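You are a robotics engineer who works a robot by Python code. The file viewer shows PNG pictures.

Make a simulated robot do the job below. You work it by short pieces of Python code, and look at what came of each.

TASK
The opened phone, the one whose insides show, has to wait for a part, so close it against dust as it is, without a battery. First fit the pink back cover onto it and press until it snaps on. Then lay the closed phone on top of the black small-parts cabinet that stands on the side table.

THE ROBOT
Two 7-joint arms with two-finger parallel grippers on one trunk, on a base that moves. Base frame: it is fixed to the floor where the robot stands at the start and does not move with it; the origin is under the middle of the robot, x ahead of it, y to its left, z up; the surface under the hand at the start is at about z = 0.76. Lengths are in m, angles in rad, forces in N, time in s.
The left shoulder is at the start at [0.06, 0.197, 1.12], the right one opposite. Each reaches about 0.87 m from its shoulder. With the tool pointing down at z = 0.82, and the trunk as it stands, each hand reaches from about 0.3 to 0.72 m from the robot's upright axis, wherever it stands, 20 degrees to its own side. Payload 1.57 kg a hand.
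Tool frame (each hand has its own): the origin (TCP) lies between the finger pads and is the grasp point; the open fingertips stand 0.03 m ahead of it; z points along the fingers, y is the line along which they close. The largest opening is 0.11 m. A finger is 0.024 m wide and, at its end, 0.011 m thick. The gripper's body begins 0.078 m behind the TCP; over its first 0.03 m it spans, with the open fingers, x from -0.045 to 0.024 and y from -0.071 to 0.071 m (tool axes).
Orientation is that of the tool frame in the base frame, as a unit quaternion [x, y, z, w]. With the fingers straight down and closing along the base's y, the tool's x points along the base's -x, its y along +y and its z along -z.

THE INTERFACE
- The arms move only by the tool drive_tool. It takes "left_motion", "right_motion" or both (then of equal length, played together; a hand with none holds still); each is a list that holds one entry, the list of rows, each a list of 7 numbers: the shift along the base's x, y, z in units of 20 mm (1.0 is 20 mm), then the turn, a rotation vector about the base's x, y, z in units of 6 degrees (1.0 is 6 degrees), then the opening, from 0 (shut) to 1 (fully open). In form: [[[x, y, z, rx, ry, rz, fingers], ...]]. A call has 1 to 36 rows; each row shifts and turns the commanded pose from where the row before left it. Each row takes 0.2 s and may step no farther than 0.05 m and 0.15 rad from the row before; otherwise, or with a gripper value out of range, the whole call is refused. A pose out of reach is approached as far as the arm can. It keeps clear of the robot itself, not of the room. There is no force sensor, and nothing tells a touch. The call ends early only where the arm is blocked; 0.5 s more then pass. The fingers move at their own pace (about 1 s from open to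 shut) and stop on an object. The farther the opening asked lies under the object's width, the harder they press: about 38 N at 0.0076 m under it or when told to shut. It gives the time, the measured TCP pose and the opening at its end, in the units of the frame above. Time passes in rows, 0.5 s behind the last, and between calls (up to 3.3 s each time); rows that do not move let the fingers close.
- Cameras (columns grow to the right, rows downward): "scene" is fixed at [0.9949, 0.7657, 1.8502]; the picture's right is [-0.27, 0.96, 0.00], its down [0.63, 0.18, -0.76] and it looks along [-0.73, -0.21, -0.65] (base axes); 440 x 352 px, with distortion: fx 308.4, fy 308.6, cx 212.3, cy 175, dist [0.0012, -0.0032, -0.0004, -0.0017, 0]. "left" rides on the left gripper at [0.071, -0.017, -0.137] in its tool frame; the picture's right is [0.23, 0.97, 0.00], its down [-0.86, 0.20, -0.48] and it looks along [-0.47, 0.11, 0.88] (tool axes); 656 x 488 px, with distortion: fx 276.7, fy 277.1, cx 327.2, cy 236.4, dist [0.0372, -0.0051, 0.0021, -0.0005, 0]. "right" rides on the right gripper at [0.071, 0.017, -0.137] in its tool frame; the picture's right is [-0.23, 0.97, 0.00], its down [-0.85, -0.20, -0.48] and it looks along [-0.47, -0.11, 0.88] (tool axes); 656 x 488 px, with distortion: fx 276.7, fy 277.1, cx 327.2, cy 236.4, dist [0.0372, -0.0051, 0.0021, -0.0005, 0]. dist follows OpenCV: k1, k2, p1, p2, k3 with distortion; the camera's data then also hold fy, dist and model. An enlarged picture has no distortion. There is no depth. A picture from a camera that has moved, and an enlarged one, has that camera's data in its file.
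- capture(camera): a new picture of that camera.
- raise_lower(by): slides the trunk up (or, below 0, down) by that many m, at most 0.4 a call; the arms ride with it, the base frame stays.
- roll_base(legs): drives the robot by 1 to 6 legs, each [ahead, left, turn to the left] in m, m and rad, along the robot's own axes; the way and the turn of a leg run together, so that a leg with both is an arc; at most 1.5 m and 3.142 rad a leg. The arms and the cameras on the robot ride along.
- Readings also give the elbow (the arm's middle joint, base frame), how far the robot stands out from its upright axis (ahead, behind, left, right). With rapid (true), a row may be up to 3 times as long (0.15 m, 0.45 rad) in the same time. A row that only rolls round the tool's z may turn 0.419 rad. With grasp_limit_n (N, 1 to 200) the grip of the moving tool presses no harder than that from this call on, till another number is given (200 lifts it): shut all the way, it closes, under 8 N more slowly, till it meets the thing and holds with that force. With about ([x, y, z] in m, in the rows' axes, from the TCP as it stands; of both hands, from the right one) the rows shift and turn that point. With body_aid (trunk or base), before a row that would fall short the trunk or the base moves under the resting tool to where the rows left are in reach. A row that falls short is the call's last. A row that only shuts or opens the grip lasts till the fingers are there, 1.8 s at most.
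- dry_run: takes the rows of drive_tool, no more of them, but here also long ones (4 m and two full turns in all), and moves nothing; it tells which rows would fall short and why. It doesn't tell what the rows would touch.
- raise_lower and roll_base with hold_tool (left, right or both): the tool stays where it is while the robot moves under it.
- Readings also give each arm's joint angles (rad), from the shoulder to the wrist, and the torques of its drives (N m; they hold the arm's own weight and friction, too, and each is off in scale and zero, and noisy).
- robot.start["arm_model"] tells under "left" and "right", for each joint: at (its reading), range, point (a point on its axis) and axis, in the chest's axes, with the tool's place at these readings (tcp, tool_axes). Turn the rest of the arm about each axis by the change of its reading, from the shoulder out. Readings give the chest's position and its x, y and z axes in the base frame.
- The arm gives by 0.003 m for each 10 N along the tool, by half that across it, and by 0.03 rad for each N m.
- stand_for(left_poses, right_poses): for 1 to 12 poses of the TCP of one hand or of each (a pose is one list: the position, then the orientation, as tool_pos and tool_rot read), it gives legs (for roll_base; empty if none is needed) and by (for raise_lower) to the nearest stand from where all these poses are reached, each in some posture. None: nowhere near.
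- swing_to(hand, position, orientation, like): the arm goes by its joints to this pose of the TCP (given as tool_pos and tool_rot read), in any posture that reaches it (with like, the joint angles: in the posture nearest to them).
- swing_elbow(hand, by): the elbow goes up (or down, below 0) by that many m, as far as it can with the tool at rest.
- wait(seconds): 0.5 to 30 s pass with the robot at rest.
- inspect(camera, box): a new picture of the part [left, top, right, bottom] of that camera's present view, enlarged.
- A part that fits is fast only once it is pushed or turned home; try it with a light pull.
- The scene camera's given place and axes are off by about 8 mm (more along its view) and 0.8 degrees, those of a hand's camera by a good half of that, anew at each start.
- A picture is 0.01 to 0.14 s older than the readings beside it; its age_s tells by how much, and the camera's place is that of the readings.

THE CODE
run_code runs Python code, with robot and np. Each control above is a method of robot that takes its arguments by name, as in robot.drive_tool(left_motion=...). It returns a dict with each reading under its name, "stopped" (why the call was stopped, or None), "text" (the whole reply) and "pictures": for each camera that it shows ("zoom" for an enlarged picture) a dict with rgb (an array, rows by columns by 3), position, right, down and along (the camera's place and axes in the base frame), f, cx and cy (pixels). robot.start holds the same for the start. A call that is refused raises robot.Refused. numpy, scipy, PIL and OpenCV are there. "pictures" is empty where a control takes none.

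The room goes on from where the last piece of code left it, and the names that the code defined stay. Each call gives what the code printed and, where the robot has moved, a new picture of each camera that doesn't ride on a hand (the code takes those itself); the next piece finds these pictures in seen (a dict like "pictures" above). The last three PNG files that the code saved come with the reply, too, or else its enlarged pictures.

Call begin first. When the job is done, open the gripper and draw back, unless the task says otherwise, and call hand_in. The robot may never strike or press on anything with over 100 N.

Request:
begin()

```text
The code runs in /workdir/runs/start0.
clock: 0.0
left_tool_pos: [0.4294, 0.4584, 1.2919]
left_tool_rot: [0.0, 1.0, 0.0, 0.0]
left_grip_width: 0.1101
left_joint angles: [0.611, 0.517, 0.0, 0.614, 0.0, 2.009, -0.611]
left_joint torques: [0.0, -12.5, -0.48, -4.35, 0.16, 0.38, 0.12]
left_elbow: [0.2129, 0.302, 1.3721]
right_tool_pos: [0.3119, 0.015, 1.2955]
right_tool_rot: [-0.001, 1.0, -0.001, -0.001]
right_grip_width: 0.1101
right_joint angles: [-0.185, 0.0, 0.517, 1.328, 0.0, 1.813, 0.702]
right_joint torques: [-0.39, -6.31, -0.33, -5.87, 0.06, -0.06, -0.05]
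right_elbow: [0.084, -0.1738, 1.43]
trunk travel left (down, up): [-0.615, 0.375]
robot x, y, heading: [-0.0039, 0.0, 0.0]
stands out: [0.482, 0.29, 0.528, 0.274]
chest position: [0.0007, 0.001, 1.1191]
chest axes: [[1.0, 0.0, -0.0016], [0.0, 1.0, -0.0015], [0.0016, 0.0015, 1.0]]
at 0 s; pictures: scene
```

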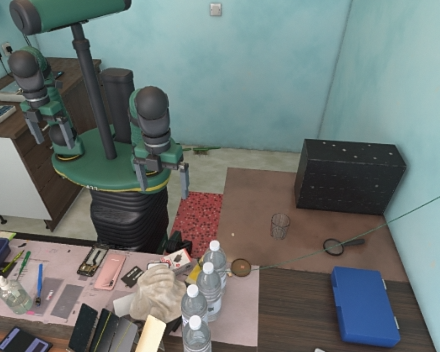

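```python
from PIL import Image
import json
def save(p,name):
    Image.fromarray(np.asarray(p['rgb']).astype(np.uint8)).save(name)
print(robot.start.keys())
print({k:v for k,v in robot.start.items() if k not in('pictures','text')})
r=robot.capture(camera='left'); L=r['pictures']['left']; save(L,'l.png')
print({k:v for k,v in L.items() if k!='rgb'})
r=robot.capture(camera='right'); R=r['pictures']['right']; save(R,'r.png')
print({k:v for k,v in R.items() if k!='rgb'})
r=robot.inspect(camera='scene',box=[0,220,220,352]); save(r['pictures']['zoom'],'z.png')
print({k:v for k,v in r['pictures']['zoom'].items() if k!='rgb'})
```

```text
dict_keys(['stopped', 'text', 'clock', 'left_tool_pos', 'left_tool_rot', 'left_grip_width', 'left_joint angles', 'left_joint torques', 'left_elbow', 'right_tool_pos', 'right_tool_rot', 'right_grip_width', 'right_joint angles', 'right_joint torques', 'right_elbow', 'trunk travel left (down, up)', 'robot x, y, heading', 'stands out', 'chest position', 'chest axes', 'pictures', 'arm_model'])
{'stopped': None, 'clock': 0.0, 'left_tool_pos': [0.4294, 0.4584, 1.2919], 'left_tool_rot': [0.0, 1.0, 0.0, 0.0], 'left_grip_width': 0.1101, 'left_joint angles': [0.611, 0.517, 0.0, 0.614, 0.0, 2.009, -0.611], 'left_joint torques': [0.0, -12.5, -0.48, -4.35, 0.16, 0.38, 0.12], 'left_elbow': [0.2129, 0.302, 1.3721], 'right_tool_pos': [0.3119, 0.015, 1.2955], 'right_tool_rot': [-0.001, 1.0, -0.001, -0.001], 'right_grip_width': 0.1101, 'right_joint angles': [-0.185, 0.0, 0.517, 1.328, 0.0, 1.813, 0.702], 'right_joint torques': [-0.39, -6.31, -0.33, -5.87, 0.06, -0.06, -0.05], 'right_elbow': [0.084, -0.1738, 1.43], 'trunk travel left (down, up)': [-0.615, 0.375], 'robot x, y, heading': [-0.0039, 0.0, 0.0], 'stands out': [0.482, 0.29, 0.528, 0.274], 'chest position':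 [0.0007, 0.001, 1.1191], 'chest axes': [[1.0, 0.0, -0.0016], [0.0, 1.0, -0.0015], [0.0016, 0.0015, 1.0]], 'arm_model': {'left': {'at': [0.61087, 0.51592, 0.0, 0.61348, -0.00017, 2.0087, -0.61087], 'range': [[-2.25147, 2.25147], [-0.31416, 2.70526], [-2.56563, 2.56563], [0.03491, 2.56563], [-2.86234, 2.86234], [-2.00713, 2.00713], [-3.00197, 3.00197]], 'point': [[0.0584, 0.1956, -0.0986], [0.0583, 0.1955, 0.0014], [0.0958, 0.2217, 0.0825], [0.2087, 0.3007, 0.2544], [0.2695, 0.3432, 0.329], [0.4251, 0.4522, 0.4192], [0.4254, 0.4525, 0.3492]], 'axis': [[-0.0016, -0.0015, 1.0], [-0.5736, 0.8191, 0.0004], [-0.4027, -0.2816, -0.8709], [-0.5736, 0.8191, 0.0004], [-0.74, -0.518, -0.4291], [-0.5737, 0.8191, 0.0005], [-0.0043, -0.0036, 1.0]], 'slides': [False, False, False, False, False, False, False], 'tcp': [0.4262, 0.4531, 0.1762], 'tool_axes': [[-1.0, 0.0, -0.0043], [0.0, 1.0, 0.0036], [0.0043, 0.0036, -1.0]]}, 'right': {'at': [-0.18466, -0.00017, 0.51679, 1.32732, 0.0, 1.81357, 0.70145], 'range': [[-2.25147, 2.25147], [-0.31416, 2.70526], [-2.56563, 2.56563], [0.03491, 2.56563], [-2.86234, 2.86234], [-2.00713, 2.00713], [-3.00197, 3.00197]], 'point': [[0.0584, -0.1987, -0.0992], [0.0583, -0.1989, 0.0008], [0.0581, -0.199, 0.0939], [0.0849, -0.1765, 0.3115], [0.1516, -0.1201, 0.37], [0.3075, 0.0116, 0.4211], [0.3076, 0.0118, 0.3511]], 'axis': [[0.0016, 0.0015, -1.0], [-0.1837, 0.983, 0.0012], [-0.0017, -0.0015, 1.0], [-0.6454, 0.7639, 0.0001], [0.741, 0.626, 0.2432], [-0.6454, 0.7639, 0.0001], [0.0021, 0.002, -1.0]], 'slides': [False, False, False, False, False, False, False], 'tcp': [0.308, 0.0121, 0.1781], 'tool_axes': [[-1.0, 0.0, -0.0021], [0.0, 1.0, 0.002], [0.0021, 0.002, -1.0]]}}}
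{'position': array([0.3597, 0.4406, 1.4281]), 'right': array([-0.2261,  0.974 ,  0.    ]), 'down': array([0.854 , 0.1983, 0.4811]), 'along': array([ 0.4686,  0.1088, -0.8767]), 'f': 276.7, 'cx': 327.2, 'cy': 236.4, 'fy': 277.1, 'dist': array([ 0.0372, -0.0051,  0.0021, -0.0005,  0.    ]), 'model': 'radial', 'age_s': 0.129}
{'position': array([0.2401, 0.0328, 1.4326]), 'right': array([ 0.2273,  0.9738, -0.0015]), 'down': array([ 0.8555, -0.199 ,  0.4781]), 'along': array([ 0.4652, -0.11  , -0.8783]), 'f': 276.7, 'cx': 327.2, 'cy': 236.4, 'fy': 277.1, 'dist': array([ 0.0372, -0.0051,  0.0021, -0.0005,  0.    ]), 'model': 'radial', 'age_s': 0.115}
{'position': array([0.9949, 0.7657, 1.8502]), 'right': array([-0.2739,  0.9618,  0.    ]), 'down': array([ 0.6259,  0.1782, -0.7593]), 'along': array([-0.7303, -0.2079, -0.6507]), 'f': 617.8, 'cx': 424.1, 'cy': -19.2, 'age_s': 0.101}
at 0 s; pictures: l.png, r.png, z.png
```

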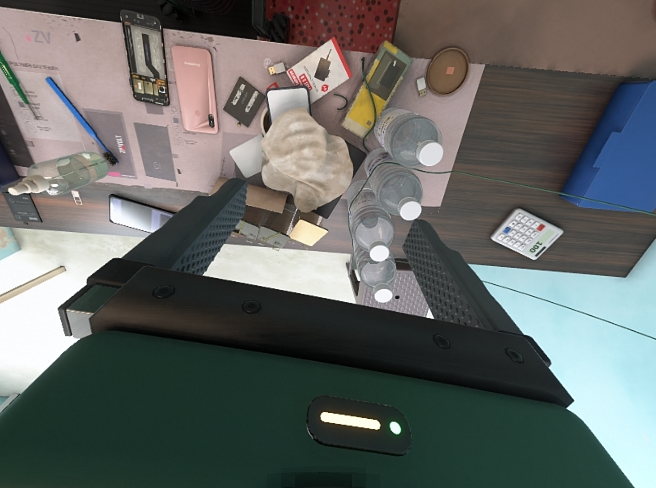

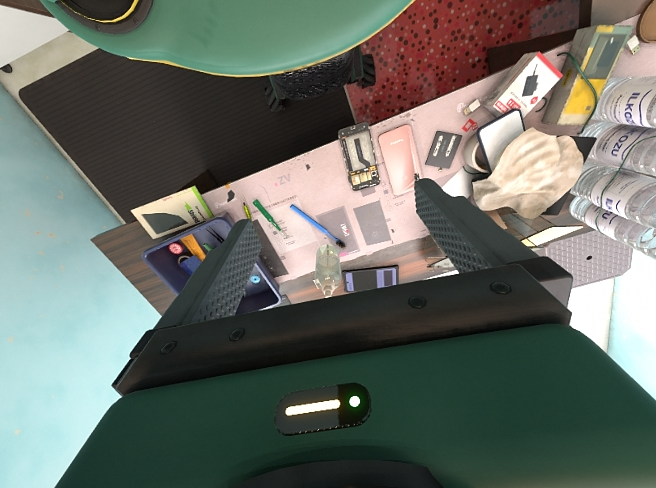

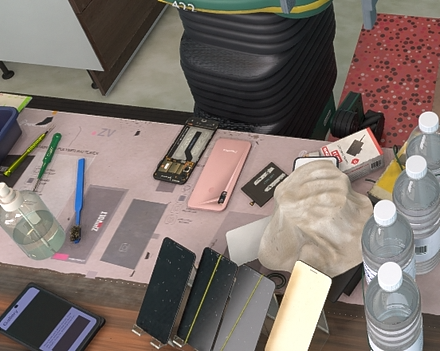

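```python
import cv2
from scipy.spatial.transform import Rotation as Rot
def ray(p,u,v):
    if 'dist' in p and p.get('dist') is not None:
        K=np.array([[p['f'],0,p['cx']],[0,p.get('fy',p['f']),p['cy']],[0,0,1]])
        x,y=cv2.undistortPoints(np.array([[[u,v]]],float),K,np.array(p['dist'],float))[0,0]
    else:
        x=(u-p['cx'])/p['f']; y=(v-p['cy'])/p.get('fy',p['f'])
    d=np.array(p['along'])+x*np.array(p['right'])+y*np.array(p['down'])
    return np.array(p['position']),d/np.linalg.norm(d)
def onz(p,u,v,z):
    o,d=ray(p,u,v); return o+d*(z-o[2])/d[2]
def tri(*obs):
    A=np.zeros((3,3));b=np.zeros(3);rs=[]
    for p,u,v in obs:
        o,d=ray(p,u,v);M=np.eye(3)-np.outer(d,d);A+=M;b+=M@o;rs.append((o,M))
    X=np.linalg.solve(A,b)
    return X,[round(float(np.linalg.norm(M@(X-o))),4) for o,M in rs]
def proj(p,X):
    X=np.array(X,float)-np.array(p['position'])
    c=np.array([X@np.array(p['right']),X@np.array(p['down']),X@np.array(p['along'])])
    x,y=c[0]/c[2],c[1]/c[2]
    if p.get('dist') is not None:
        k1,k2,p1,p2,k3=p['dist'];r2=x*x+y*y;s=1+k1*r2+k2*r2*r2+k3*r2**3
        x,y=x*s+2*p1*x*y+p2*(r2+2*x*x),y*s+p1*(r2+2*y*y)+2*p2*x*y
    return np.array([p['cx']+p['f']*x,p['cy']+p.get('fy',p['f'])*y])
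def zoom(cam,box,name):
    z=robot.inspect(camera=cam,box=[int(b) for b in box])['pictures']['zoom']; save(z,name); return z
np.set_printoptions(precision=4,suppress=True)
zl=zoom('left',[100,0,300,150],'zl.png'); zr=zoom('right',[320,105,470,217],'zr.png'); zs=zoom('scene',[65,235,145,300],'zs.png')
for z in (zl,zr,zs): print(z['rgb'].shape,{k:v for k,v in z.items() if k!='rgb'})
```

```text
(489, 656, 3) {'position': array([0.3597, 0.4406, 1.4281]), 'right': array([-0.2261,  0.974 ,  0.    ]), 'down': array([0.854 , 0.1983, 0.4811]), 'along': array([ 0.4686,  0.1088, -0.8767]), 'f': 919.9, 'cx': 740.6, 'cy': 770.3, 'age_s': 0.129}
(489, 656, 3) {'position': array([0.2401, 0.0328, 1.4326]), 'right': array([ 0.2273,  0.9738, -0.0015]), 'down': array([ 0.8555, -0.199 ,  0.4781]), 'along': array([ 0.4652, -0.11  , -0.8783]), 'f': 1215.4, 'cx': 32.5, 'cy': 573.6, 'age_s': 0.115}
(351, 440, 3) {'position': array([0.9949, 0.7657, 1.8502]), 'right': array([-0.2739,  0.9618,  0.    ]), 'down': array([ 0.6259,  0.1782, -0.7593]), 'along': array([-0.7303, -0.2079, -0.6507]), 'f': 1665.1, 'cx': 797.9, 'cy': -323.6, 'age_s': 0.101}
at 0 s; pictures: zl.png, zr.png, zs.png
```

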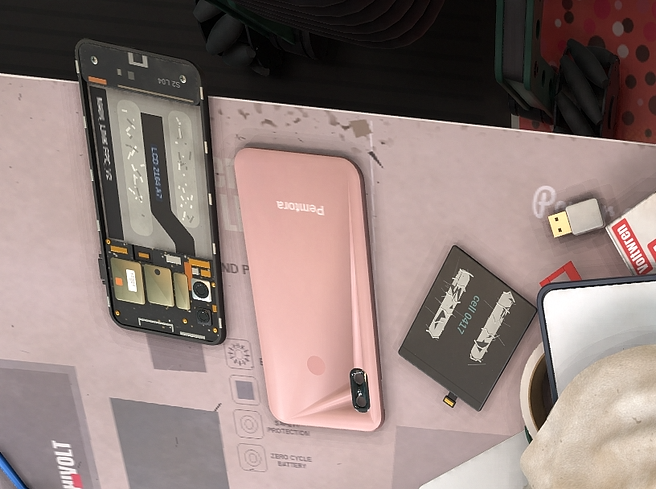

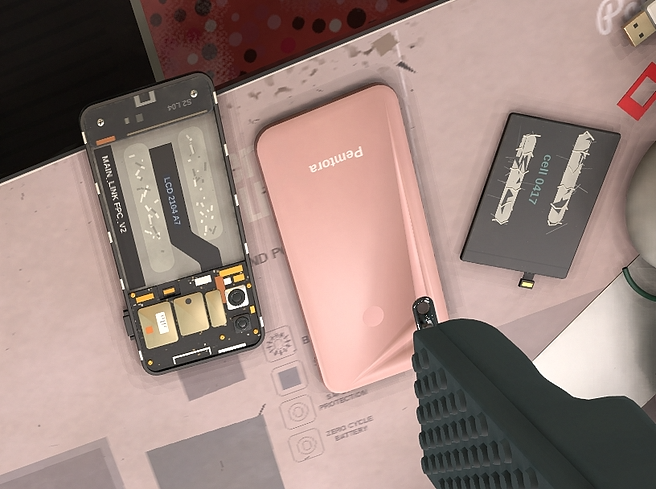

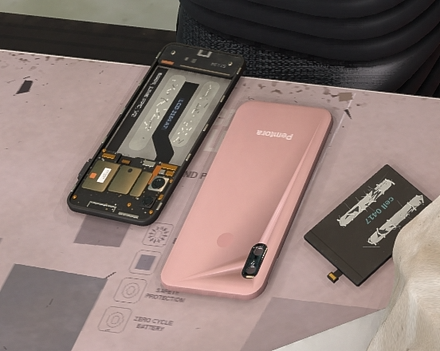

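```python
F={'screwL':((95,61),(101,122),(173,54)),'screwR':((190,81),(193,93),(232,66)),'cam':((201,290),(237,298),(159,183)),'fp':((316,364),(373,317),(224,241)),
'conn':((449,401),(526,284),(332,277)),'orange':((132,283),(148,330),(100,178)),'lens':((360,378),(423,307),(258,251)),'P':((320,211),(359,153),(290,138))}
for k,(a,b,c) in F.items():
    print(k,tri((zl,*a),(zr,*b)),tri((zl,*a),(zr,*b),(zs,*c)))
for z,pts in ((zl,[(0,74),(300,104),(600,137)]),(zr,[(0,181),(300,62),(440,3)])):
    print([onz(z,*p,0.76) for p in pts])
S=robot.capture(camera='scene')['pictures']['scene']
zc=zoom('scene',[220,120,440,296],'zc.png')
zd=zoom('scene',[0,30,220,260],'zd.png')
Image.fromarray(S['rgb']).resize((1320,1056),Image.LANCZOS).save('s.png')
```

```text
screwL (array([0.3432, 0.0451, 0.7502]), [0.0004, 0.0004]) (array([0.3425, 0.0471, 0.7437]), [0.0049, 0.0029, 0.0072])
screwR (array([0.3406, 0.0958, 0.7437]), [0.0008, 0.0008]) (array([0.3393, 0.0984, 0.7405]), [0.0035, 0.0036, 0.0066])
cam (array([0.4531, 0.1011, 0.752 ]), [0.0003, 0.0003]) (array([0.4526, 0.104 , 0.7474]), [0.0045, 0.0034, 0.0074])
fp (array([0.4814, 0.175 , 0.753 ]), [0.0003, 0.0003]) (array([0.4816, 0.1775, 0.7474]), [0.0043, 0.0025, 0.0062])
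conn (array([0.485 , 0.2627, 0.7466]), [0.0005, 0.0005]) (array([0.4845, 0.2656, 0.7429]), [0.0042, 0.002, 0.006])
orange (array([0.4627, 0.0493, 0.7386]), [0.002, 0.002]) (array([0.4597, 0.054 , 0.7407]), [0.0023, 0.0067, 0.0088])
lens (array([0.4833, 0.2036, 0.7509]), [0.0003, 0.0003]) (array([0.4828, 0.2063, 0.7477]), [0.0038, 0.0023, 0.0059])
P (array([0.3901, 0.1764, 0.7523]), [0.0001, 0.0001]) (array([0.3897, 0.1793, 0.7462]), [0.005, 0.0024, 0.0069])
[array([ 0.362 , -0.0038,  0.76  ]), array([0.337 , 0.1672, 0.76  ]), array([0.3128, 0.3429, 0.76  ])]
[array([ 0.3591, -0.0139,  0.76  ]), array([0.3367, 0.15  , 0.76  ]), array([0.3253, 0.2217, 0.76  ])]
at 0 s; pictures: zc.png, zd.png, s.png
```

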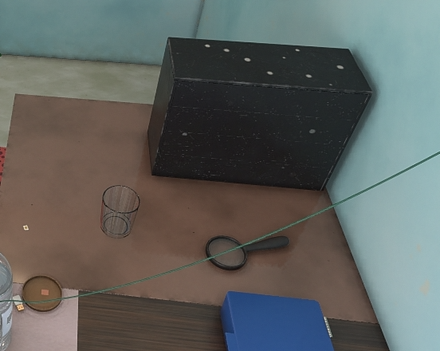

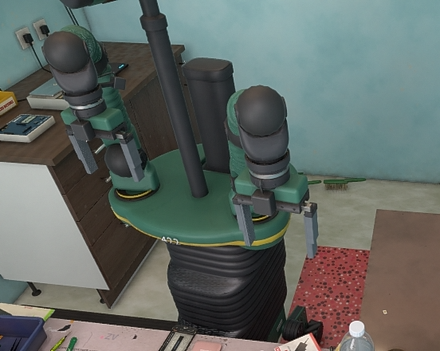

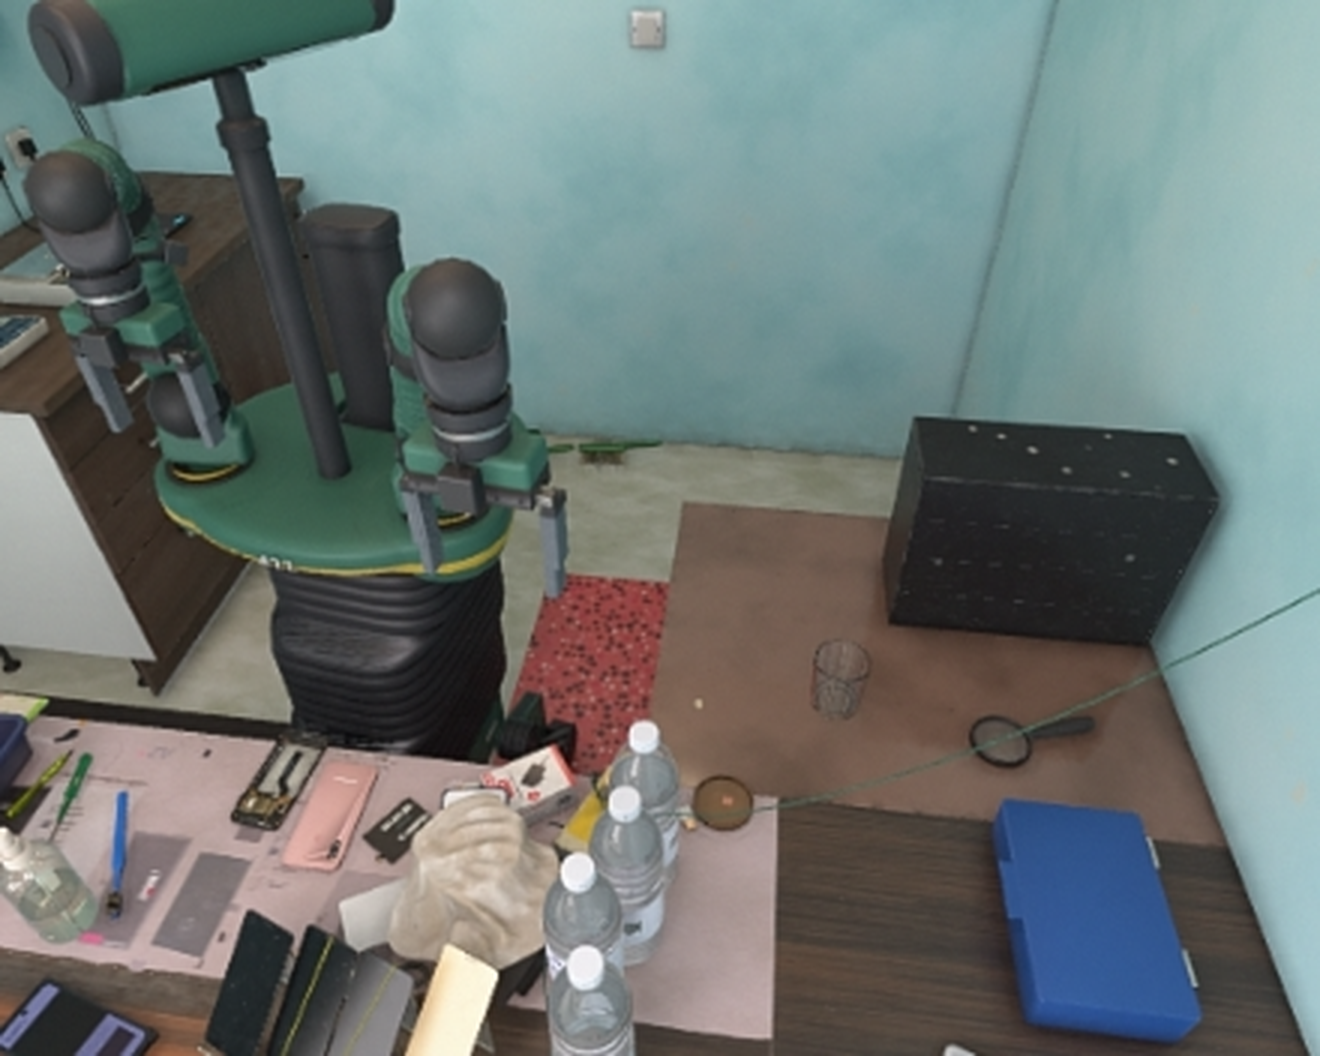

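```python
import pickle
ST=dict(robot.start)
def upd(r):
    for k,v in r.items():
        if k not in('pictures','text'): ST[k]=v
    return r
def pose(h): return np.array(ST[h+'_tool_pos'],float),Rot.from_quat(ST[h+'_tool_rot'])
CMD={h:pose(h) for h in('left','right')}
GR={'left':1.0,'right':1.0}
DOWN=Rot.from_quat([0,1,0,0])
def ori(yaw=0,pitch=0,roll=0):
    # yaw about base z (deg); pitch about base y before yaw (+ = fingers point to -x); roll about base x before yaw
    return Rot.from_euler('z',yaw,degrees=True)*Rot.from_euler('y',pitch,degrees=True)*Rot.from_euler('x',roll,degrees=True)*DOWN
def mkrows(p0,R0,p1,R1,g,step=0.03,astep=0.1,n=None):
    dp=np.array(p1)-p0; rv=(R1*R0.inv()).as_rotvec()
    if n is None: n=max(1,int(np.ceil(max(np.linalg.norm(dp)/step,np.linalg.norm(rv)/astep))))
    return [list(map(float,np.r_[dp/n/0.02,rv/n/np.radians(6),g])) for i in range(n)]
def status(h):
    p,R=pose(h); c,Rc=CMD[h]
    print(h,'pos',p,'err',p-c,'rot err deg',np.degrees((R*Rc.inv()).as_rotvec()).round(2),'grip',ST[h+'_grip_width'],'stopped',ST.get('stopped'))
def move(h,p=None,R=None,g=None,step=0.03,astep=0.1,hold=0,quiet=False,**kw):
    p0,R0=CMD[h]
    p=p0 if p is None else np.array(p,float); R=R0 if R is None else R
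    if g is not None: GR[h]=g
    rows=mkrows(p0,R0,p,R,GR[h],step,astep)+[[0,0,0,0,0,0,GR[h]]]*hold
    for i in range(0,len(rows),36):
        r=upd(robot.drive_tool(**{h+'_motion':[rows[i:i+36]]},**kw))
        if r['stopped']:
            print('STOPPED',r['text']); CMD[h]=pose(h); return r
    CMD[h]=(p,R)
    if not quiet: status(h)
    return r
def dry(h,p,R=None):
    p0,R0=CMD[h]; R=R0 if R is None else R
    rows=mkrows(p0,R0,np.array(p,float),R,GR[h],0.05,0.15)
    print(robot.dry_run(**{h+'_motion':[rows[:36]]})['text'])
def cap(h,name=None):
    r=robot.capture(camera=h); p=r['pictures'][h]
    if h!='scene': p['tool']=pose(h)
    if name: save(p,name)
    return p
dry('right',[0.44,0.08,0.98],ori(0))
r=move('right',[0.44,0.08,0.98],ori(0))
print(r['text'])
R1=cap('right','r.png')
```

```text
every row is in reach
right pos [0.4379 0.0799 0.9819] err [-0.0021 -0.0001  0.0019] rot err deg [-0.11  0.11  0.11] grip 0.1101 stopped None
clock: 3.7
left_tool_pos: [0.4296, 0.4563, 1.2907]
left_tool_rot: [0.0, 1.0, 0.0, -0.001]
left_grip_width: 0.1101
left_joint angles: [0.611, 0.515, 0.0, 0.613, 0.0, 2.012, -0.611]
left_joint torques: [-0.19, -12.74, -0.22, -4.44, 0.21, 0.36, 0.16]
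left_elbow: [0.2093, 0.3017, 1.3739]
right_tool_pos: [0.4379, 0.0799, 0.9819]
right_tool_rot: [-0.001, 1.0, -0.001, -0.001]
right_grip_width: 0.1101
right_joint angles: [-0.319, 0.572, 0.426, 1.623, -0.269, 1.004, 0.831]
right_joint torques: [0.24, -13.58, 1.31, -6.04, 0.1, 0.04, -0.07]
right_elbow: [0.2405, -0.1202, 1.3651]
right joints allow a turn about the tool's z of: [1.047, -4.363]
trunk travel left (down, up): [-0.615, 0.375]
robot x, y, heading: [-0.0039, 0.0, 0.0]
stands out: [0.492, 0.29, 0.528, 0.28]
chest position: [0.0011, 0.0013, 1.1191]
chest axes: [[1.0, 0.0, -0.0018], [0.0, 1.0, -0.0018], [0.0018, 0.0018, 1.0]]
at 4 s; pictures: scene, r.png
```

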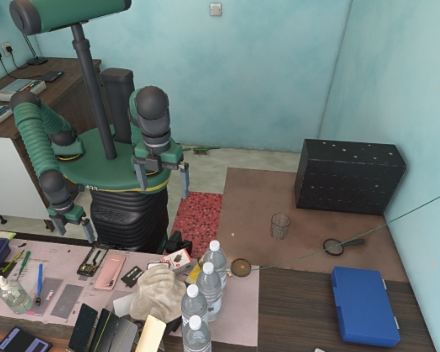

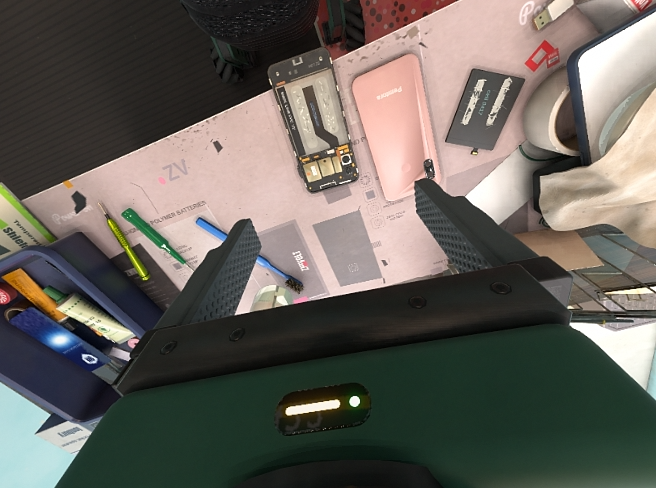

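```python
r=upd(robot.wait(seconds=1)); status('right')
print('spray top',tri((L,14,189),(R,329,293)))
print('bottle1',tri((L,431,153),(S,215,246)))
print('bottle2',tri((L,410,209),(S,208,267)))
print('bottle3',tri((L,379,253),(S,192,290)))
print('bottle4',tri((L,383,295),(S,195,322)))
print('cloth',tri((L,300,125),(R,535,140)))
print('phone in mug',tri((L,268,92),(R,478,130)),tri((L,308,88),(R,519,111)))
print('gold phone',tri((L,328,231),(S,165,323)))
for uv in [(919,419),(1186,434),(1216,497),(925,483)]:
    print([onz(S,uv[0]/3,uv[1]/3,z) for z in(0.95,1.0,1.05)])
for uv in [(890,624),(1151,644),(684,503),(650,720),(840,700),(1225,845)]:
    print(uv,onz(S,uv[0]/3,uv[1]/3,0.745))
zr1=zoom('right',[250,35,470,210],'zr1.png')
```

```text
right pos [0.4382 0.0799 0.9818] err [-0.0018 -0.0001  0.0018] rot err deg [-0.11  0.11  0.11] grip 0.1101 stopped None
spray top (array([ 0.6478, -0.059 ,  0.9405]), [0.003, 0.003])
bottle1 (array([0.4089, 0.6055, 1.0258]), [0.0027, 0.0027])
bottle2 (array([0.4937, 0.6063, 1.0325]), [0.0034, 0.0034])
bottle3 (array([0.5789, 0.584 , 1.0358]), [0.0037, 0.0037])
bottle4 (array([0.6622, 0.6197, 1.0365]), [0.0047, 0.0047])
cloth (array([0.4341, 0.4067, 0.8538]), [0.0055, 0.0055])
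phone in mug (array([0.4003, 0.3281, 0.7922]), [0.0018, 0.0018]) (array([0.3775, 0.4049, 0.7989]), [0.0013, 0.0013])
gold phone (array([0.6303, 0.5086, 0.8939]), [0.0034, 0.0034])
[array([-0.4194,  0.8701,  0.95  ]), array([-0.3408,  0.8643,  1.    ]), array([-0.2623,  0.8585,  1.05  ])]
[array([-0.4974,  1.3081,  0.95  ]), array([-0.4145,  1.278 ,  1.    ]), array([-0.3316,  1.2479,  1.05  ])]
[array([-0.3259,  1.3259,  0.95  ]), array([-0.2526,  1.2948,  1.    ]), array([-0.1792,  1.2636,  1.05  ])]
[array([-0.2382,  0.8883,  0.95  ]), array([-0.1697,  0.8815,  1.    ]), array([-0.1012,  0.8747,  1.05  ])]
(890, 624) [-0.1199  0.8785  0.745 ]
(1151, 644) [-0.1895  1.284   0.745 ]
(684, 503) [-0.3312  0.4807  0.745 ]
(650, 720) [0.1737 0.5521 0.745 ]
(840, 700) [0.0598 0.8175 0.745 ]
(1225, 845) [0.1629 1.3313 0.745 ]
at 5 s; pictures: scene, zr1.png
```

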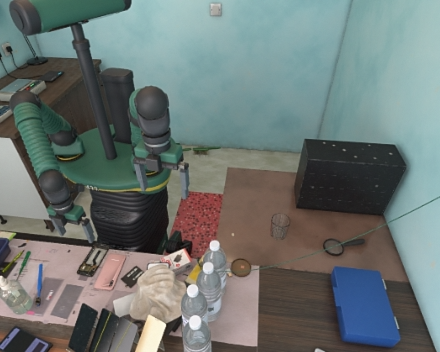

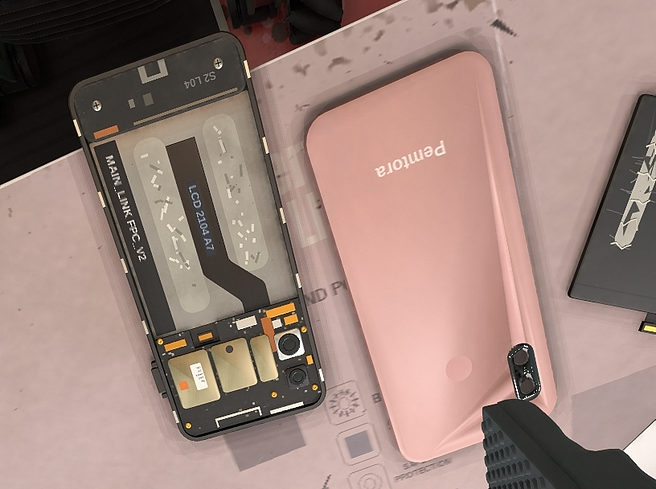

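```python
VIEWS=[]
def view(h,name=None,X=(0.42,0.125,0.75),half=0.115):
    p=cap(h); 
    c=proj(p,X); d=(np.array(X)-p['position'])@p['along']; s=half*p['f']/d
    box=[max(0,c[0]-s*1.34),max(0,c[1]-s),min(656,c[0]+s*1.34),min(488,c[1]+s)]
    z=robot.inspect(camera=h,box=[int(b) for b in box])['pictures']['zoom']; z['tool']=p['tool']
    if name: save(z,name)
    VIEWS.append((h,p,z)); return p,z
view('right')
for i,(p,Rr) in enumerate([([0.48,0.12,0.92],ori(13)),([0.47,0.02,0.93],ori(35)),([0.44,0.17,0.95],ori(-25)),([0.40,0.12,0.93],ori(5,-20)),([0.44,0.0,0.92],ori(10,0,25))]):
    move('right',p,Rr,hold=2)
    view('right',f'v{i}.png')
Image.fromarray(np.vstack([np.hstack([VIEWS[i][1]['rgb'] for i in (0,1,2)]),np.hstack([VIEWS[i][1]['rgb'] for i in (3,4,5)])])).save('all.png')
```

```text
right pos [0.4786 0.1194 0.9214] err [-0.0014 -0.0006  0.0014] rot err deg [-0.14  0.21  0.1 ] grip 0.1101 stopped None
right pos [0.4679 0.0191 0.9309] err [-0.0021 -0.0009  0.0009] rot err deg [ 0.11  0.03 -0.2 ] grip 0.1101 stopped None
right pos [0.4405 0.1699 0.9512] err [ 0.0005 -0.0001  0.0012] rot err deg [-0.22  0.05 -0.29] grip 0.1101 stopped None
right pos [0.4002 0.1195 0.9296] err [ 0.0002 -0.0005 -0.0004] rot err deg [0.04 0.17 0.01] grip 0.1101 stopped None
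right pos [ 0.4412 -0.0007  0.9218] err [ 0.0012 -0.0007  0.0018] rot err deg [ 0.06  0.02 -0.  ] grip 0.1101 stopped None
at 15 s; pictures: scene, v3.png, v4.png, all.png
```

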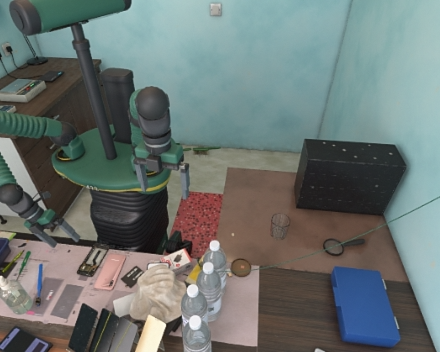

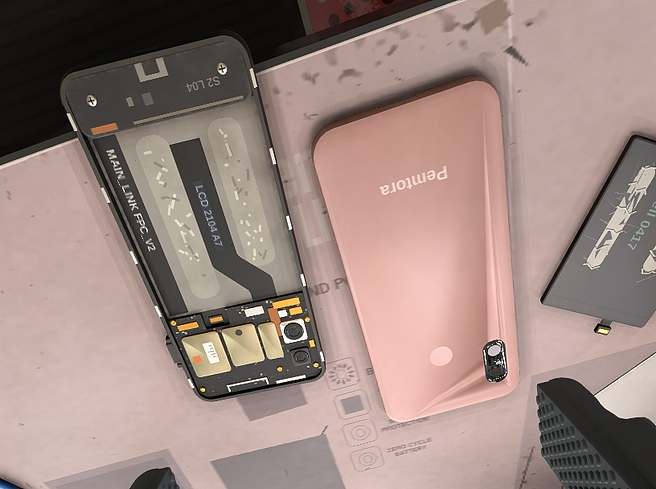

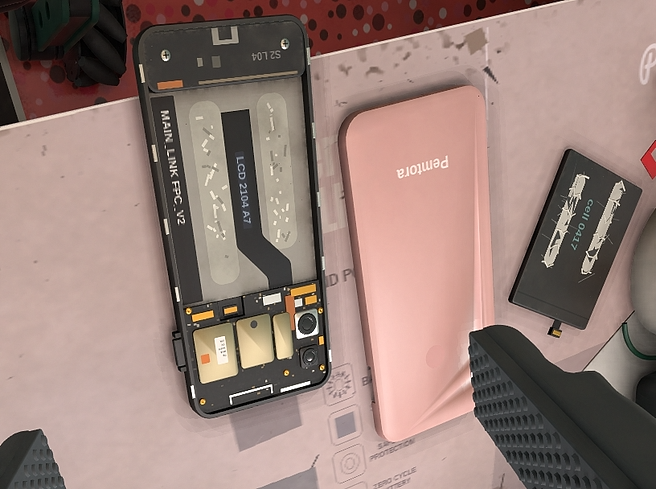

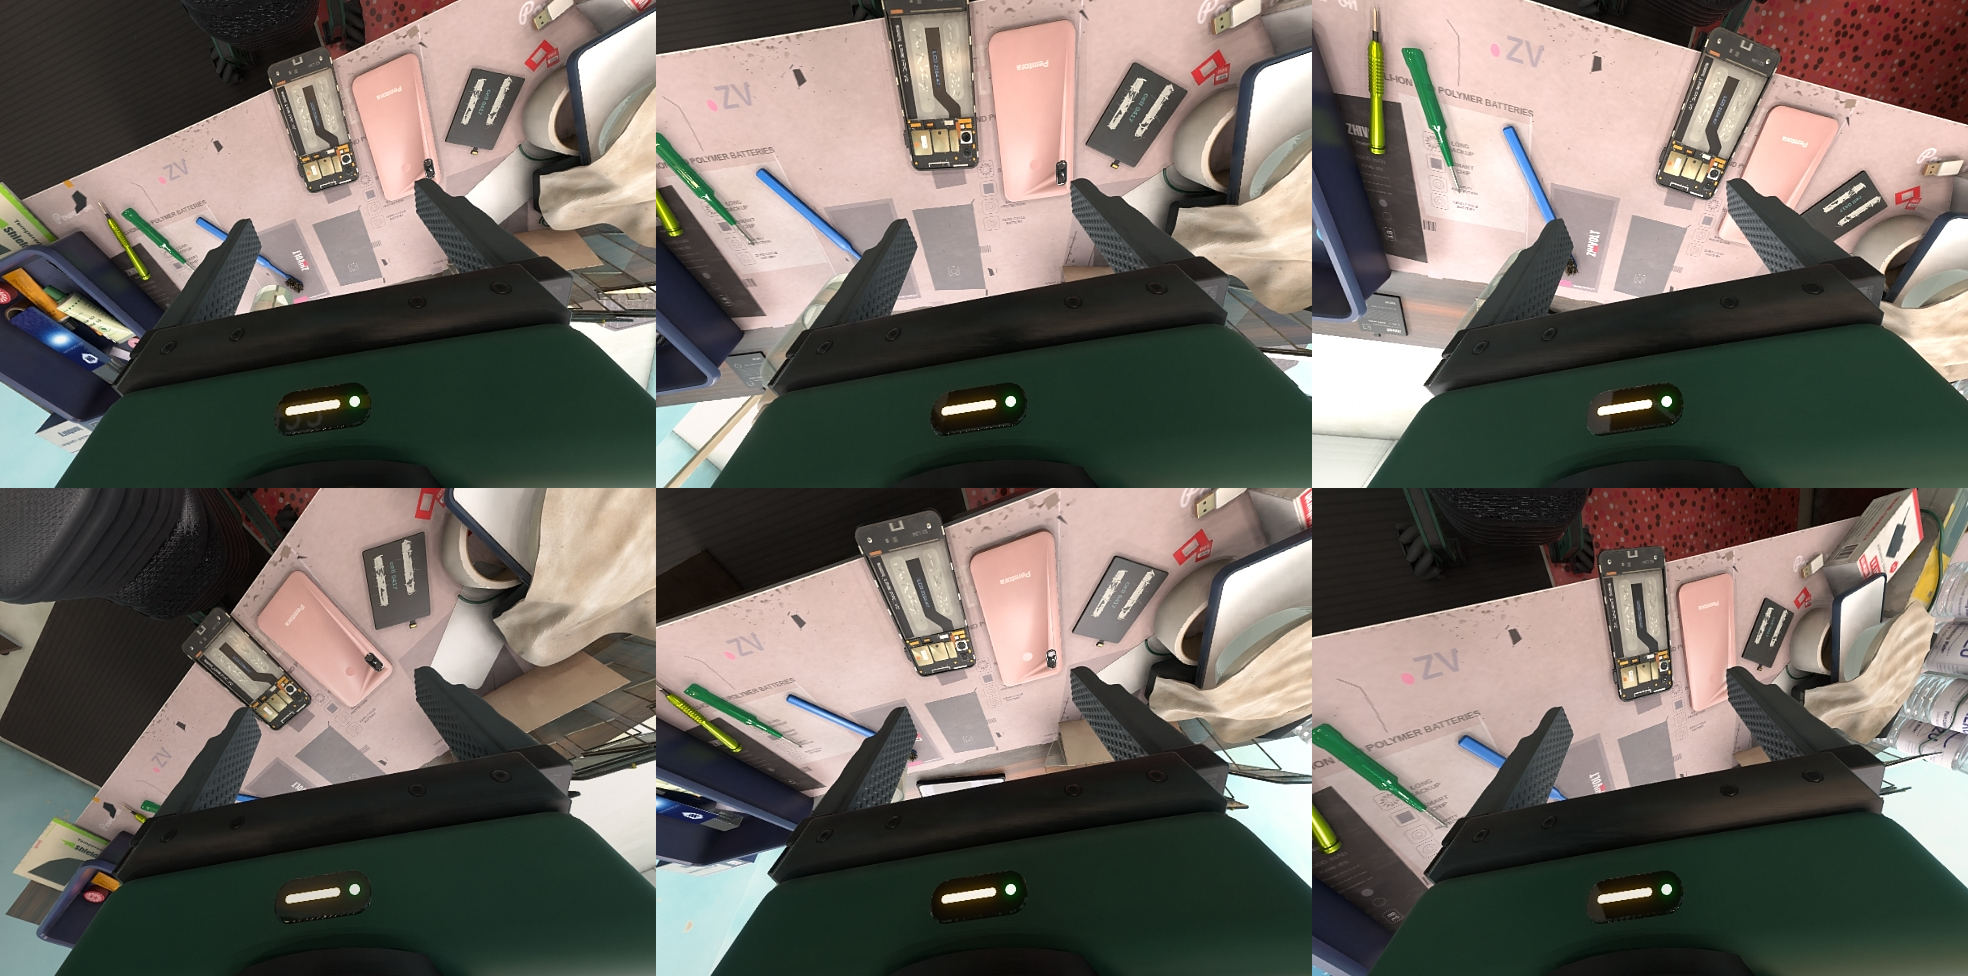

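```python
move('right',[0.40,-0.05,1.10],ori(0))
move('right',[0.36,-0.30,1.15],ori(0))
move('left',[0.44,0.16,1.2],ori(0))
for i,(p,Rr) in enumerate([([0.45,0.13,0.97],ori(0)),([0.46,0.13,0.91],ori(-13)),([0.45,0.06,0.93],ori(30)),([0.44,0.19,0.95],ori(-45)),([0.38,0.13,0.92],ori(0,-22)),([0.43,0.20,0.95],ori(-10,0,-22)),([0.44,0.06,0.92],ori(0,5,18))]):
    move('left',p,Rr,hold=2)
    view('left',f'w{i}.png')
print(ST['left_joint angles'],ST['left_elbow'])
V=VIEWS[6:]
Image.fromarray(np.vstack([np.hstack([V[i][1]['rgb'] for i in (0,1,2)]),np.hstack([V[i][1]['rgb'] for i in (3,4,5)])])).save('all.png')
```

```text
right pos [ 0.3992 -0.0492  1.1003] err [-0.0008  0.0008  0.0003] rot err deg [ 0.11 -0.11  0.  ] grip 0.1101 stopped None
right pos [ 0.3608 -0.3003  1.1499] err [ 0.0008 -0.0003 -0.0001] rot err deg [ 0.23 -0.11 -0.11] grip 0.1101 stopped None
left pos [0.4424 0.1569 1.2021] err [ 0.0024 -0.0031  0.0021] rot err deg [0.11 0.11 0.  ] grip 0.1101 stopped None
left pos [0.4494 0.1262 0.9702] err [-0.0006 -0.0038  0.0002] rot err deg [0.11 0.11 0.  ] grip 0.1101 stopped None
left pos [0.4589 0.1258 0.9109] err [-0.0011 -0.0042  0.0009] rot err deg [0.24 0.09 0.03] grip 0.1101 stopped None
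left pos [0.4492 0.0562 0.9327] err [-0.0008 -0.0038  0.0027] rot err deg [0.22 0.06 0.02] grip 0.1101 stopped None
left pos [0.4409 0.1874 0.9499] err [ 0.0009 -0.0026 -0.0001] rot err deg [ 0.06 -0.15 -0.03] grip 0.1101 stopped None
left pos [0.3838 0.1298 0.9227] err [ 0.0038 -0.0002  0.0027] rot err deg [ 0.82  0.91 -1.82] grip 0.1101 stopped None
left pos [0.4329 0.1992 0.9533] err [ 0.0029 -0.0008  0.0033] rot err deg [-0.24  0.15 -1.95] grip 0.1101 stopped None
left pos [0.4452 0.06   0.9226] err [0.0052 0.     0.0026] rot err deg [-0.32  1.42 -1.64] grip 0.1101 stopped None
[-0.232, 0.663, 0.328, 1.717, -0.476, 1.093, 0.763] [0.2664, 0.1345, 1.3462]
at 40 s; pictures: scene, w5.png, w6.png, all.png
```

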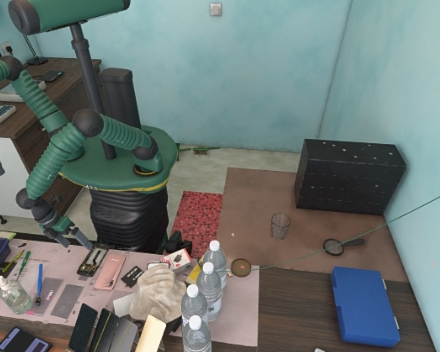

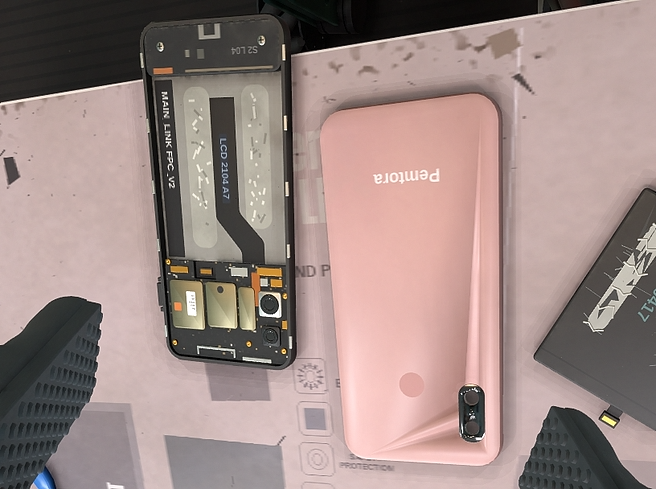

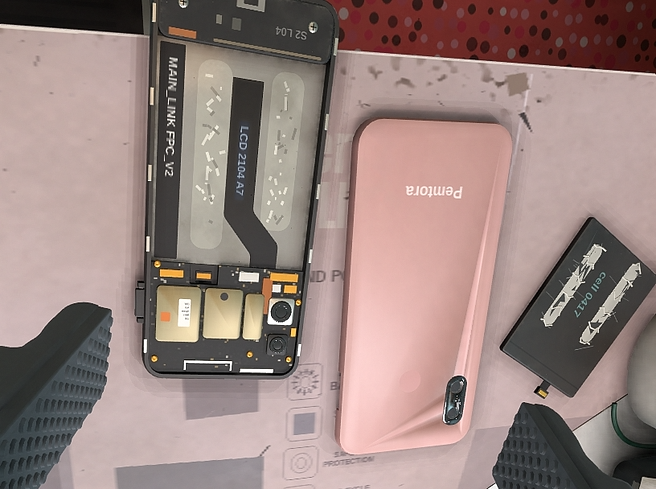

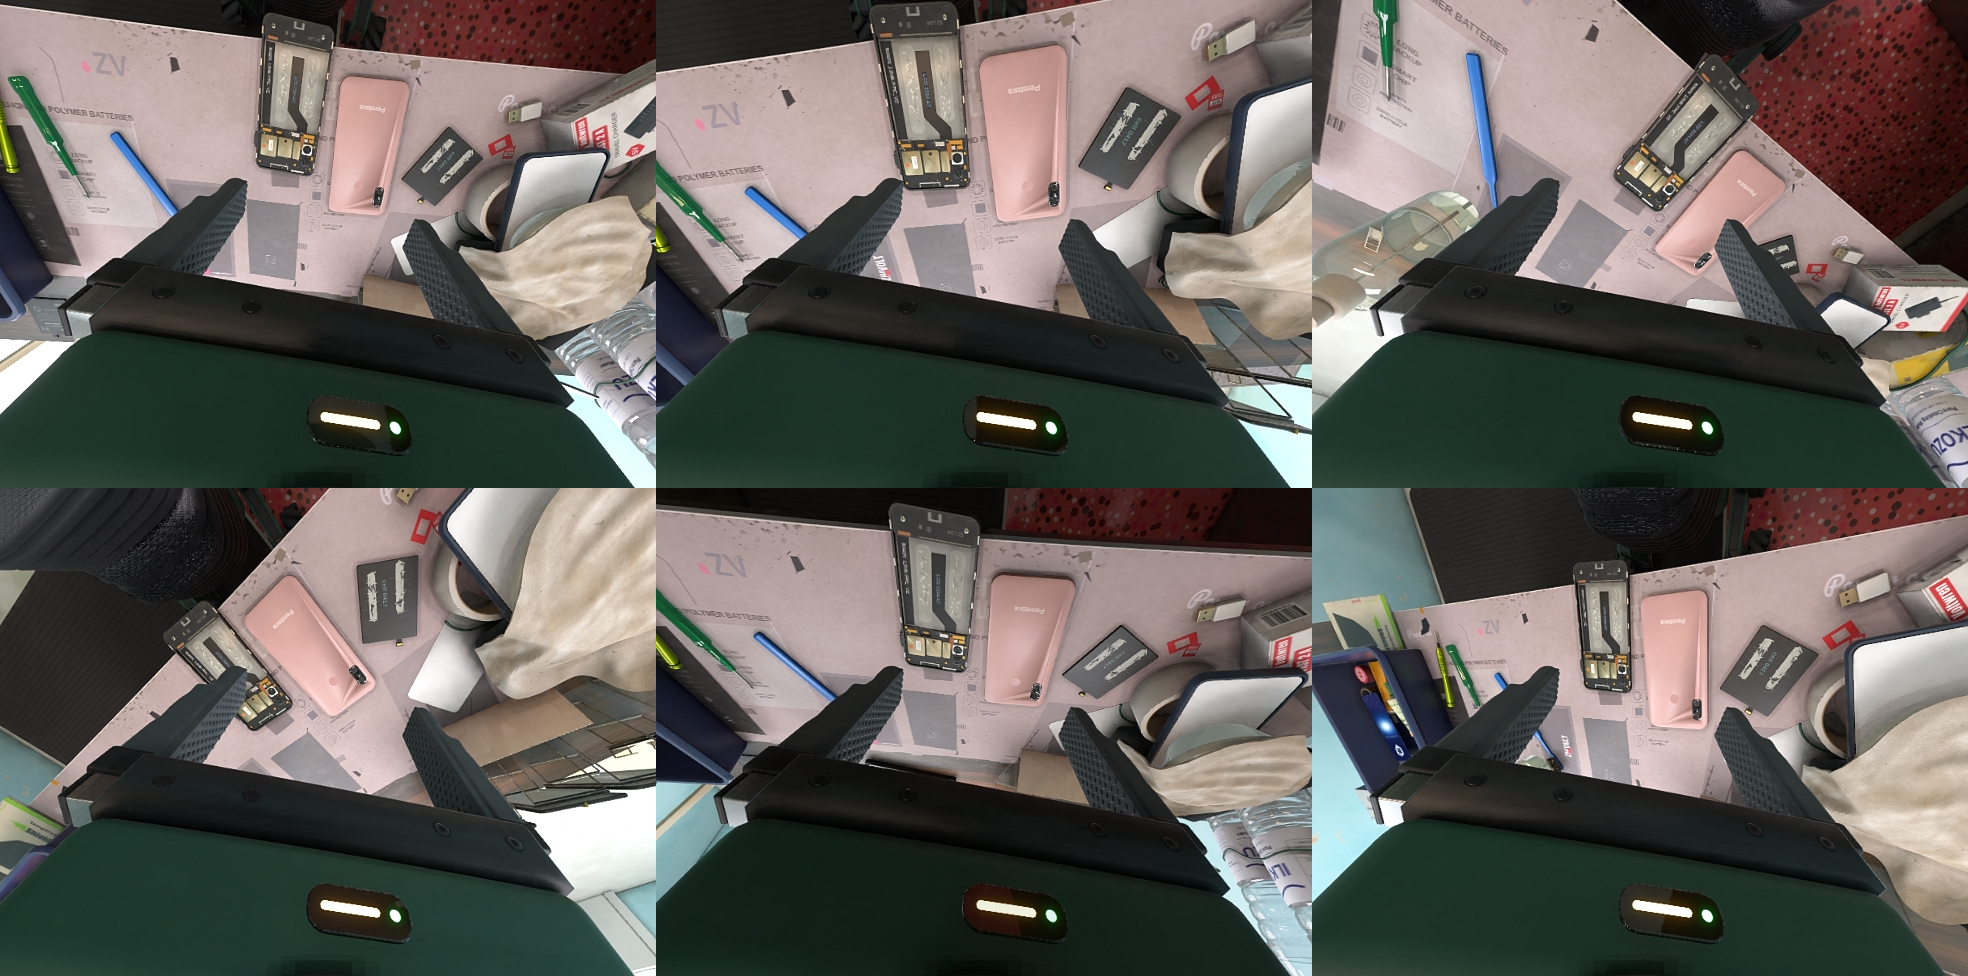

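```python
from scipy.optimize import least_squares
from scipy.sparse import lil_matrix
def projN(p,X):
    X=np.asarray(X,float)-np.array(p['position'])
    c=np.stack([X@np.array(p['right']),X@np.array(p['down']),X@np.array(p['along'])],-1)
    x,y=c[...,0]/c[...,2],c[...,1]/c[...,2]
    if p.get('dist') is not None:
        k1,k2,p1,p2,k3=p['dist'];r2=x*x+y*y;s=1+k1*r2+k2*r2*r2+k3*r2**3
        x,y=x*s+2*p1*x*y+p2*(r2+2*x*x),y*s+p1*(r2+2*y*y)+2*p2*x*y
    return np.stack([p['cx']+p['f']*x,p['cy']+p.get('fy',p['f'])*y],-1)
def ortho(p,z,x0=0.30,x1=0.55,y0=0.0,y1=0.30,res=0.0003):
    xs=np.arange(x0,x1,res);ys=np.arange(y0,y1,res)
    X=np.stack(list(np.meshgrid(xs,ys,indexing='ij'))+[np.full((len(xs),len(ys)),z)],-1)
    uv=projN(p,X).astype(np.float32)
    return cv2.remap(np.asarray(p['rgb']),uv[...,0],uv[...,1],cv2.INTER_CUBIC),uv
sift=cv2.SIFT_create(contrastThreshold=0.015)
feats=[]
for h,p,z in VIEWS:
    o,uv=ortho(z,0.748,0.29,0.58,-0.05,0.33,0.0004)
    m=((uv[...,0]>4)&(uv[...,0]<651)&(uv[...,1]>4)&(uv[...,1]<z['rgb'].shape[0]-5)).astype(np.uint8)
    k,d=sift.detectAndCompute(cv2.cvtColor(o,cv2.COLOR_RGB2GRAY),m)
    pts=np.array([q.pt for q in k])
    X=np.c_[0.29+pts[:,1]*0.0004,-0.05+pts[:,0]*0.0004,np.full(len(pts),0.748)]
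    feats.append((X,projN(z,X),d))
print([len(f[0]) for f in feats])
par={}
def find(a):
    while par.setdefault(a,a)!=a: a=par[a]
    return a
bf=cv2.BFMatcher()
for i in range(len(feats)):
    for j in range(i+1,len(feats)):
        ms=bf.knnMatch(feats[i][2],feats[j][2],k=2)
        g=[(a.queryIdx,a.trainIdx) for a,b in ms if a.distance<0.65*b.distance and np.linalg.norm(feats[i][0][a.queryIdx]-feats[j][0][a.trainIdx])<0.015]
        for a,b in g: par[find((i,a))]=find((j,b))
tr={}
for a in list(par): tr.setdefault(find(a),[]).append(a)
tracks=[t for t in tr.values() if len(t)>=5 and len(set(v for v,_ in t))==len(t)]
print(len(tracks),sum(map(len,tracks)))
for h,p,z in (VIEWS[0],VIEWS[3],VIEWS[6],VIEWS[10]):
    t,Rr=p['tool']; print(h,Rr.inv().apply(p['position']-t),Rr.inv().apply(p['along']),Rr.inv().apply(p['right']))
```

```text
[1699, 1777, 2148, 1667, 2515, 2687, 1756, 1933, 1973, 1924, 2576, 1989, 2569]
841 6641
right [ 0.0711  0.0166 -0.1374] [-0.4656 -0.1096  0.8782] [-0.2289  0.9734  0.0001]
right [ 0.07    0.0154 -0.1385] [-0.4647 -0.1088  0.8787] [-0.226   0.9741  0.0011]
left [ 0.0721 -0.015  -0.137 ] [-0.4682  0.1062  0.8773] [0.2267 0.974  0.0029]
left [ 0.0712 -0.017  -0.1372] [-0.4638  0.1073  0.8794] [0.2274 0.9738 0.0011]
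at 40 s; pictures: none, as the robot has not moved
```

```python
def camRT(p):
    M=np.array([p['right'],p['down'],p['along']]).T
    return Rot.from_matrix(M),np.array(p['position'],float)
obs=np.array([(ti,v,*feats[v][1][k]) for ti,t in enumerate(tracks) for v,k in t])
X0=np.array([np.mean([feats[v][0][k] for v,k in t],0) for t in tracks])
nv=len(VIEWS); hid=np.array([0 if h=='left' else 1 for h,_,_ in VIEWS])
C0=[camRT(z) for _,_,z in VIEWS]
FF=np.array([[z['f'],z['cx'],z['cy']] for _,_,z in VIEWS])
def cams(x):
    he=x[:12].reshape(2,6); pv=x[12:12+6*nv].reshape(nv,6); Rs=[];ts=[]
    for v in range(nv):
        Rc,tc=C0[v]; e=he[hid[v]]
        Rs.append((Rot.from_rotvec(pv[v,3:])*Rc*Rot.from_rotvec(e[3:])).as_matrix()); ts.append(tc+Rc.apply(e[:3])+pv[v,:3])
    return np.array(Rs),np.array(ts)
def run_ba(obs,x0):
    ti=obs[:,0].astype(int);vi=obs[:,1].astype(int)
    def res(x):
        Rs,ts=cams(x); X=x[12+6*nv:].reshape(-1,3)
        c=np.einsum('nij,ni->nj',Rs[vi],X[ti]-ts[vi])
        uv=c[:,:2]/c[:,2:]*FF[vi,:1]+FF[vi,1:]
        pv=x[12:12+6*nv].reshape(nv,6)
        return np.r_[((uv-obs[:,2:])/0.6).ravel(),(pv/np.r_[[0.0008]*3,[0.002]*3]).ravel(),(x[:12].reshape(2,6)/np.r_[[0.004]*3,[0.008]*3]).ravel()]
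    n=len(obs);Sp=lil_matrix((2*n+6*nv+12,len(x0)),dtype=int)
    for i in range(n):
        for rr in(2*i,2*i+1):
            Sp[rr,6*hid[vi[i]]:6*hid[vi[i]]+6]=1;Sp[rr,12+6*vi[i]:18+6*vi[i]]=1;Sp[rr,12+6*nv+3*ti[i]:15+6*nv+3*ti[i]]=1
    for k in range(6*nv):Sp[2*n+k,12+k]=1
    for k in range(12):Sp[2*n+6*nv+k,k]=1
    from scipy.optimize._numdiff import approx_derivative,group_columns
    from scipy.sparse.linalg import spsolve
    import scipy.sparse as sp
    Sp=Sp.tocsr();gr=group_columns(Sp);x=x0.copy()
    for it in range(12):
        r=res(x);J=approx_derivative(res,x,method='2-point',abs_step=1e-7,sparsity=(Sp,gr))
        e=np.linalg.norm(r[:2*n].reshape(-1,2),axis=1);w=np.r_[np.repeat(1/(1+(e/(1.5 if it>3 else 10))**2),2),np.ones(len(r)-2*n)]
        H=(J.T@sp.diags(w)@J).tocsc();x=x-spsolve(H+1e-3*sp.eye(len(x)),J.T@(w*r))
    return x,e*0.6
xb,e=run_ba(obs,np.r_[np.zeros(12+6*nv),X0.ravel()])
print(np.percentile(e,[50,75,90,97]))
print('he',xb[:12].reshape(2,6)*np.r_[[1000]*3,[57.3]*3])
print((xb[12:12+6*nv].reshape(nv,6)*np.r_[[1000]*3,[57.3]*3]).round(2))
XB=xb[12+6*nv:].reshape(-1,3)
print(np.histogram(XB[:,2],bins=np.arange(0.735,0.765,0.001)))
```

```text
[0.1117 0.2105 0.4226 0.9784]
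he [[-1.3567 -0.7465 -1.9549  0.105  -0.2743 -0.2531]
 [-4.9008 -2.2091 -5.3039 -0.1052  0.1559  0.3795]]
[[ 0.33  0.32 -0.17 -0.01 -0.03 -0.02]
 [ 0.06 -0.26  0.32 -0.08  0.1   0.03]
 [ 0.86  0.47 -0.61  0.    0.02 -0.05]
 [-0.19  0.81 -0.2   0.02  0.05  0.01]
 [-1.17 -0.7   1.04  0.13 -0.07 -0.08]
 [-0.22  0.06 -0.62  0.   -0.12  0.08]
 [-0.07 -1.05 -0.09  0.07  0.04  0.04]
 [ 0.79 -0.26  1.15 -0.05  0.04 -0.08]
 [-0.42 -0.25  0.84 -0.04  0.07  0.07]
 [ 0.12  0.29 -0.82  0.01  0.05  0.05]
 [-0.61 -0.21 -0.55  0.01 -0.11  0.01]
 [ 1.14 -0.38 -0.26 -0.05 -0.09  0.  ]
 [-0.61  1.14 -0.03  0.01  0.02 -0.03]]
(array([  0,   0,   0,   0,   0,   0,   0,   0,   0,   0,   0,   0,   0,
         0,   0,   0,   1,   0,   0,   0,   0,   0,   0,   0,   1,  21,
       357,   6, 182,  15]), array([0.735, 0.736, 0.737, 0.738, 0.739, 0.74 , 0.741, 0.742, 0.743,
       0.744, 0.745, 0.746, 0.747, 0.748, 0.749, 0.75 , 0.751, 0.752,
       0.753, 0.754, 0.755, 0.756, 0.757, 0.758, 0.759, 0.76 , 0.761,
       0.762, 0.763, 0.764, 0.765]))
at 40 s; pictures: none, as the robot has not moved
```

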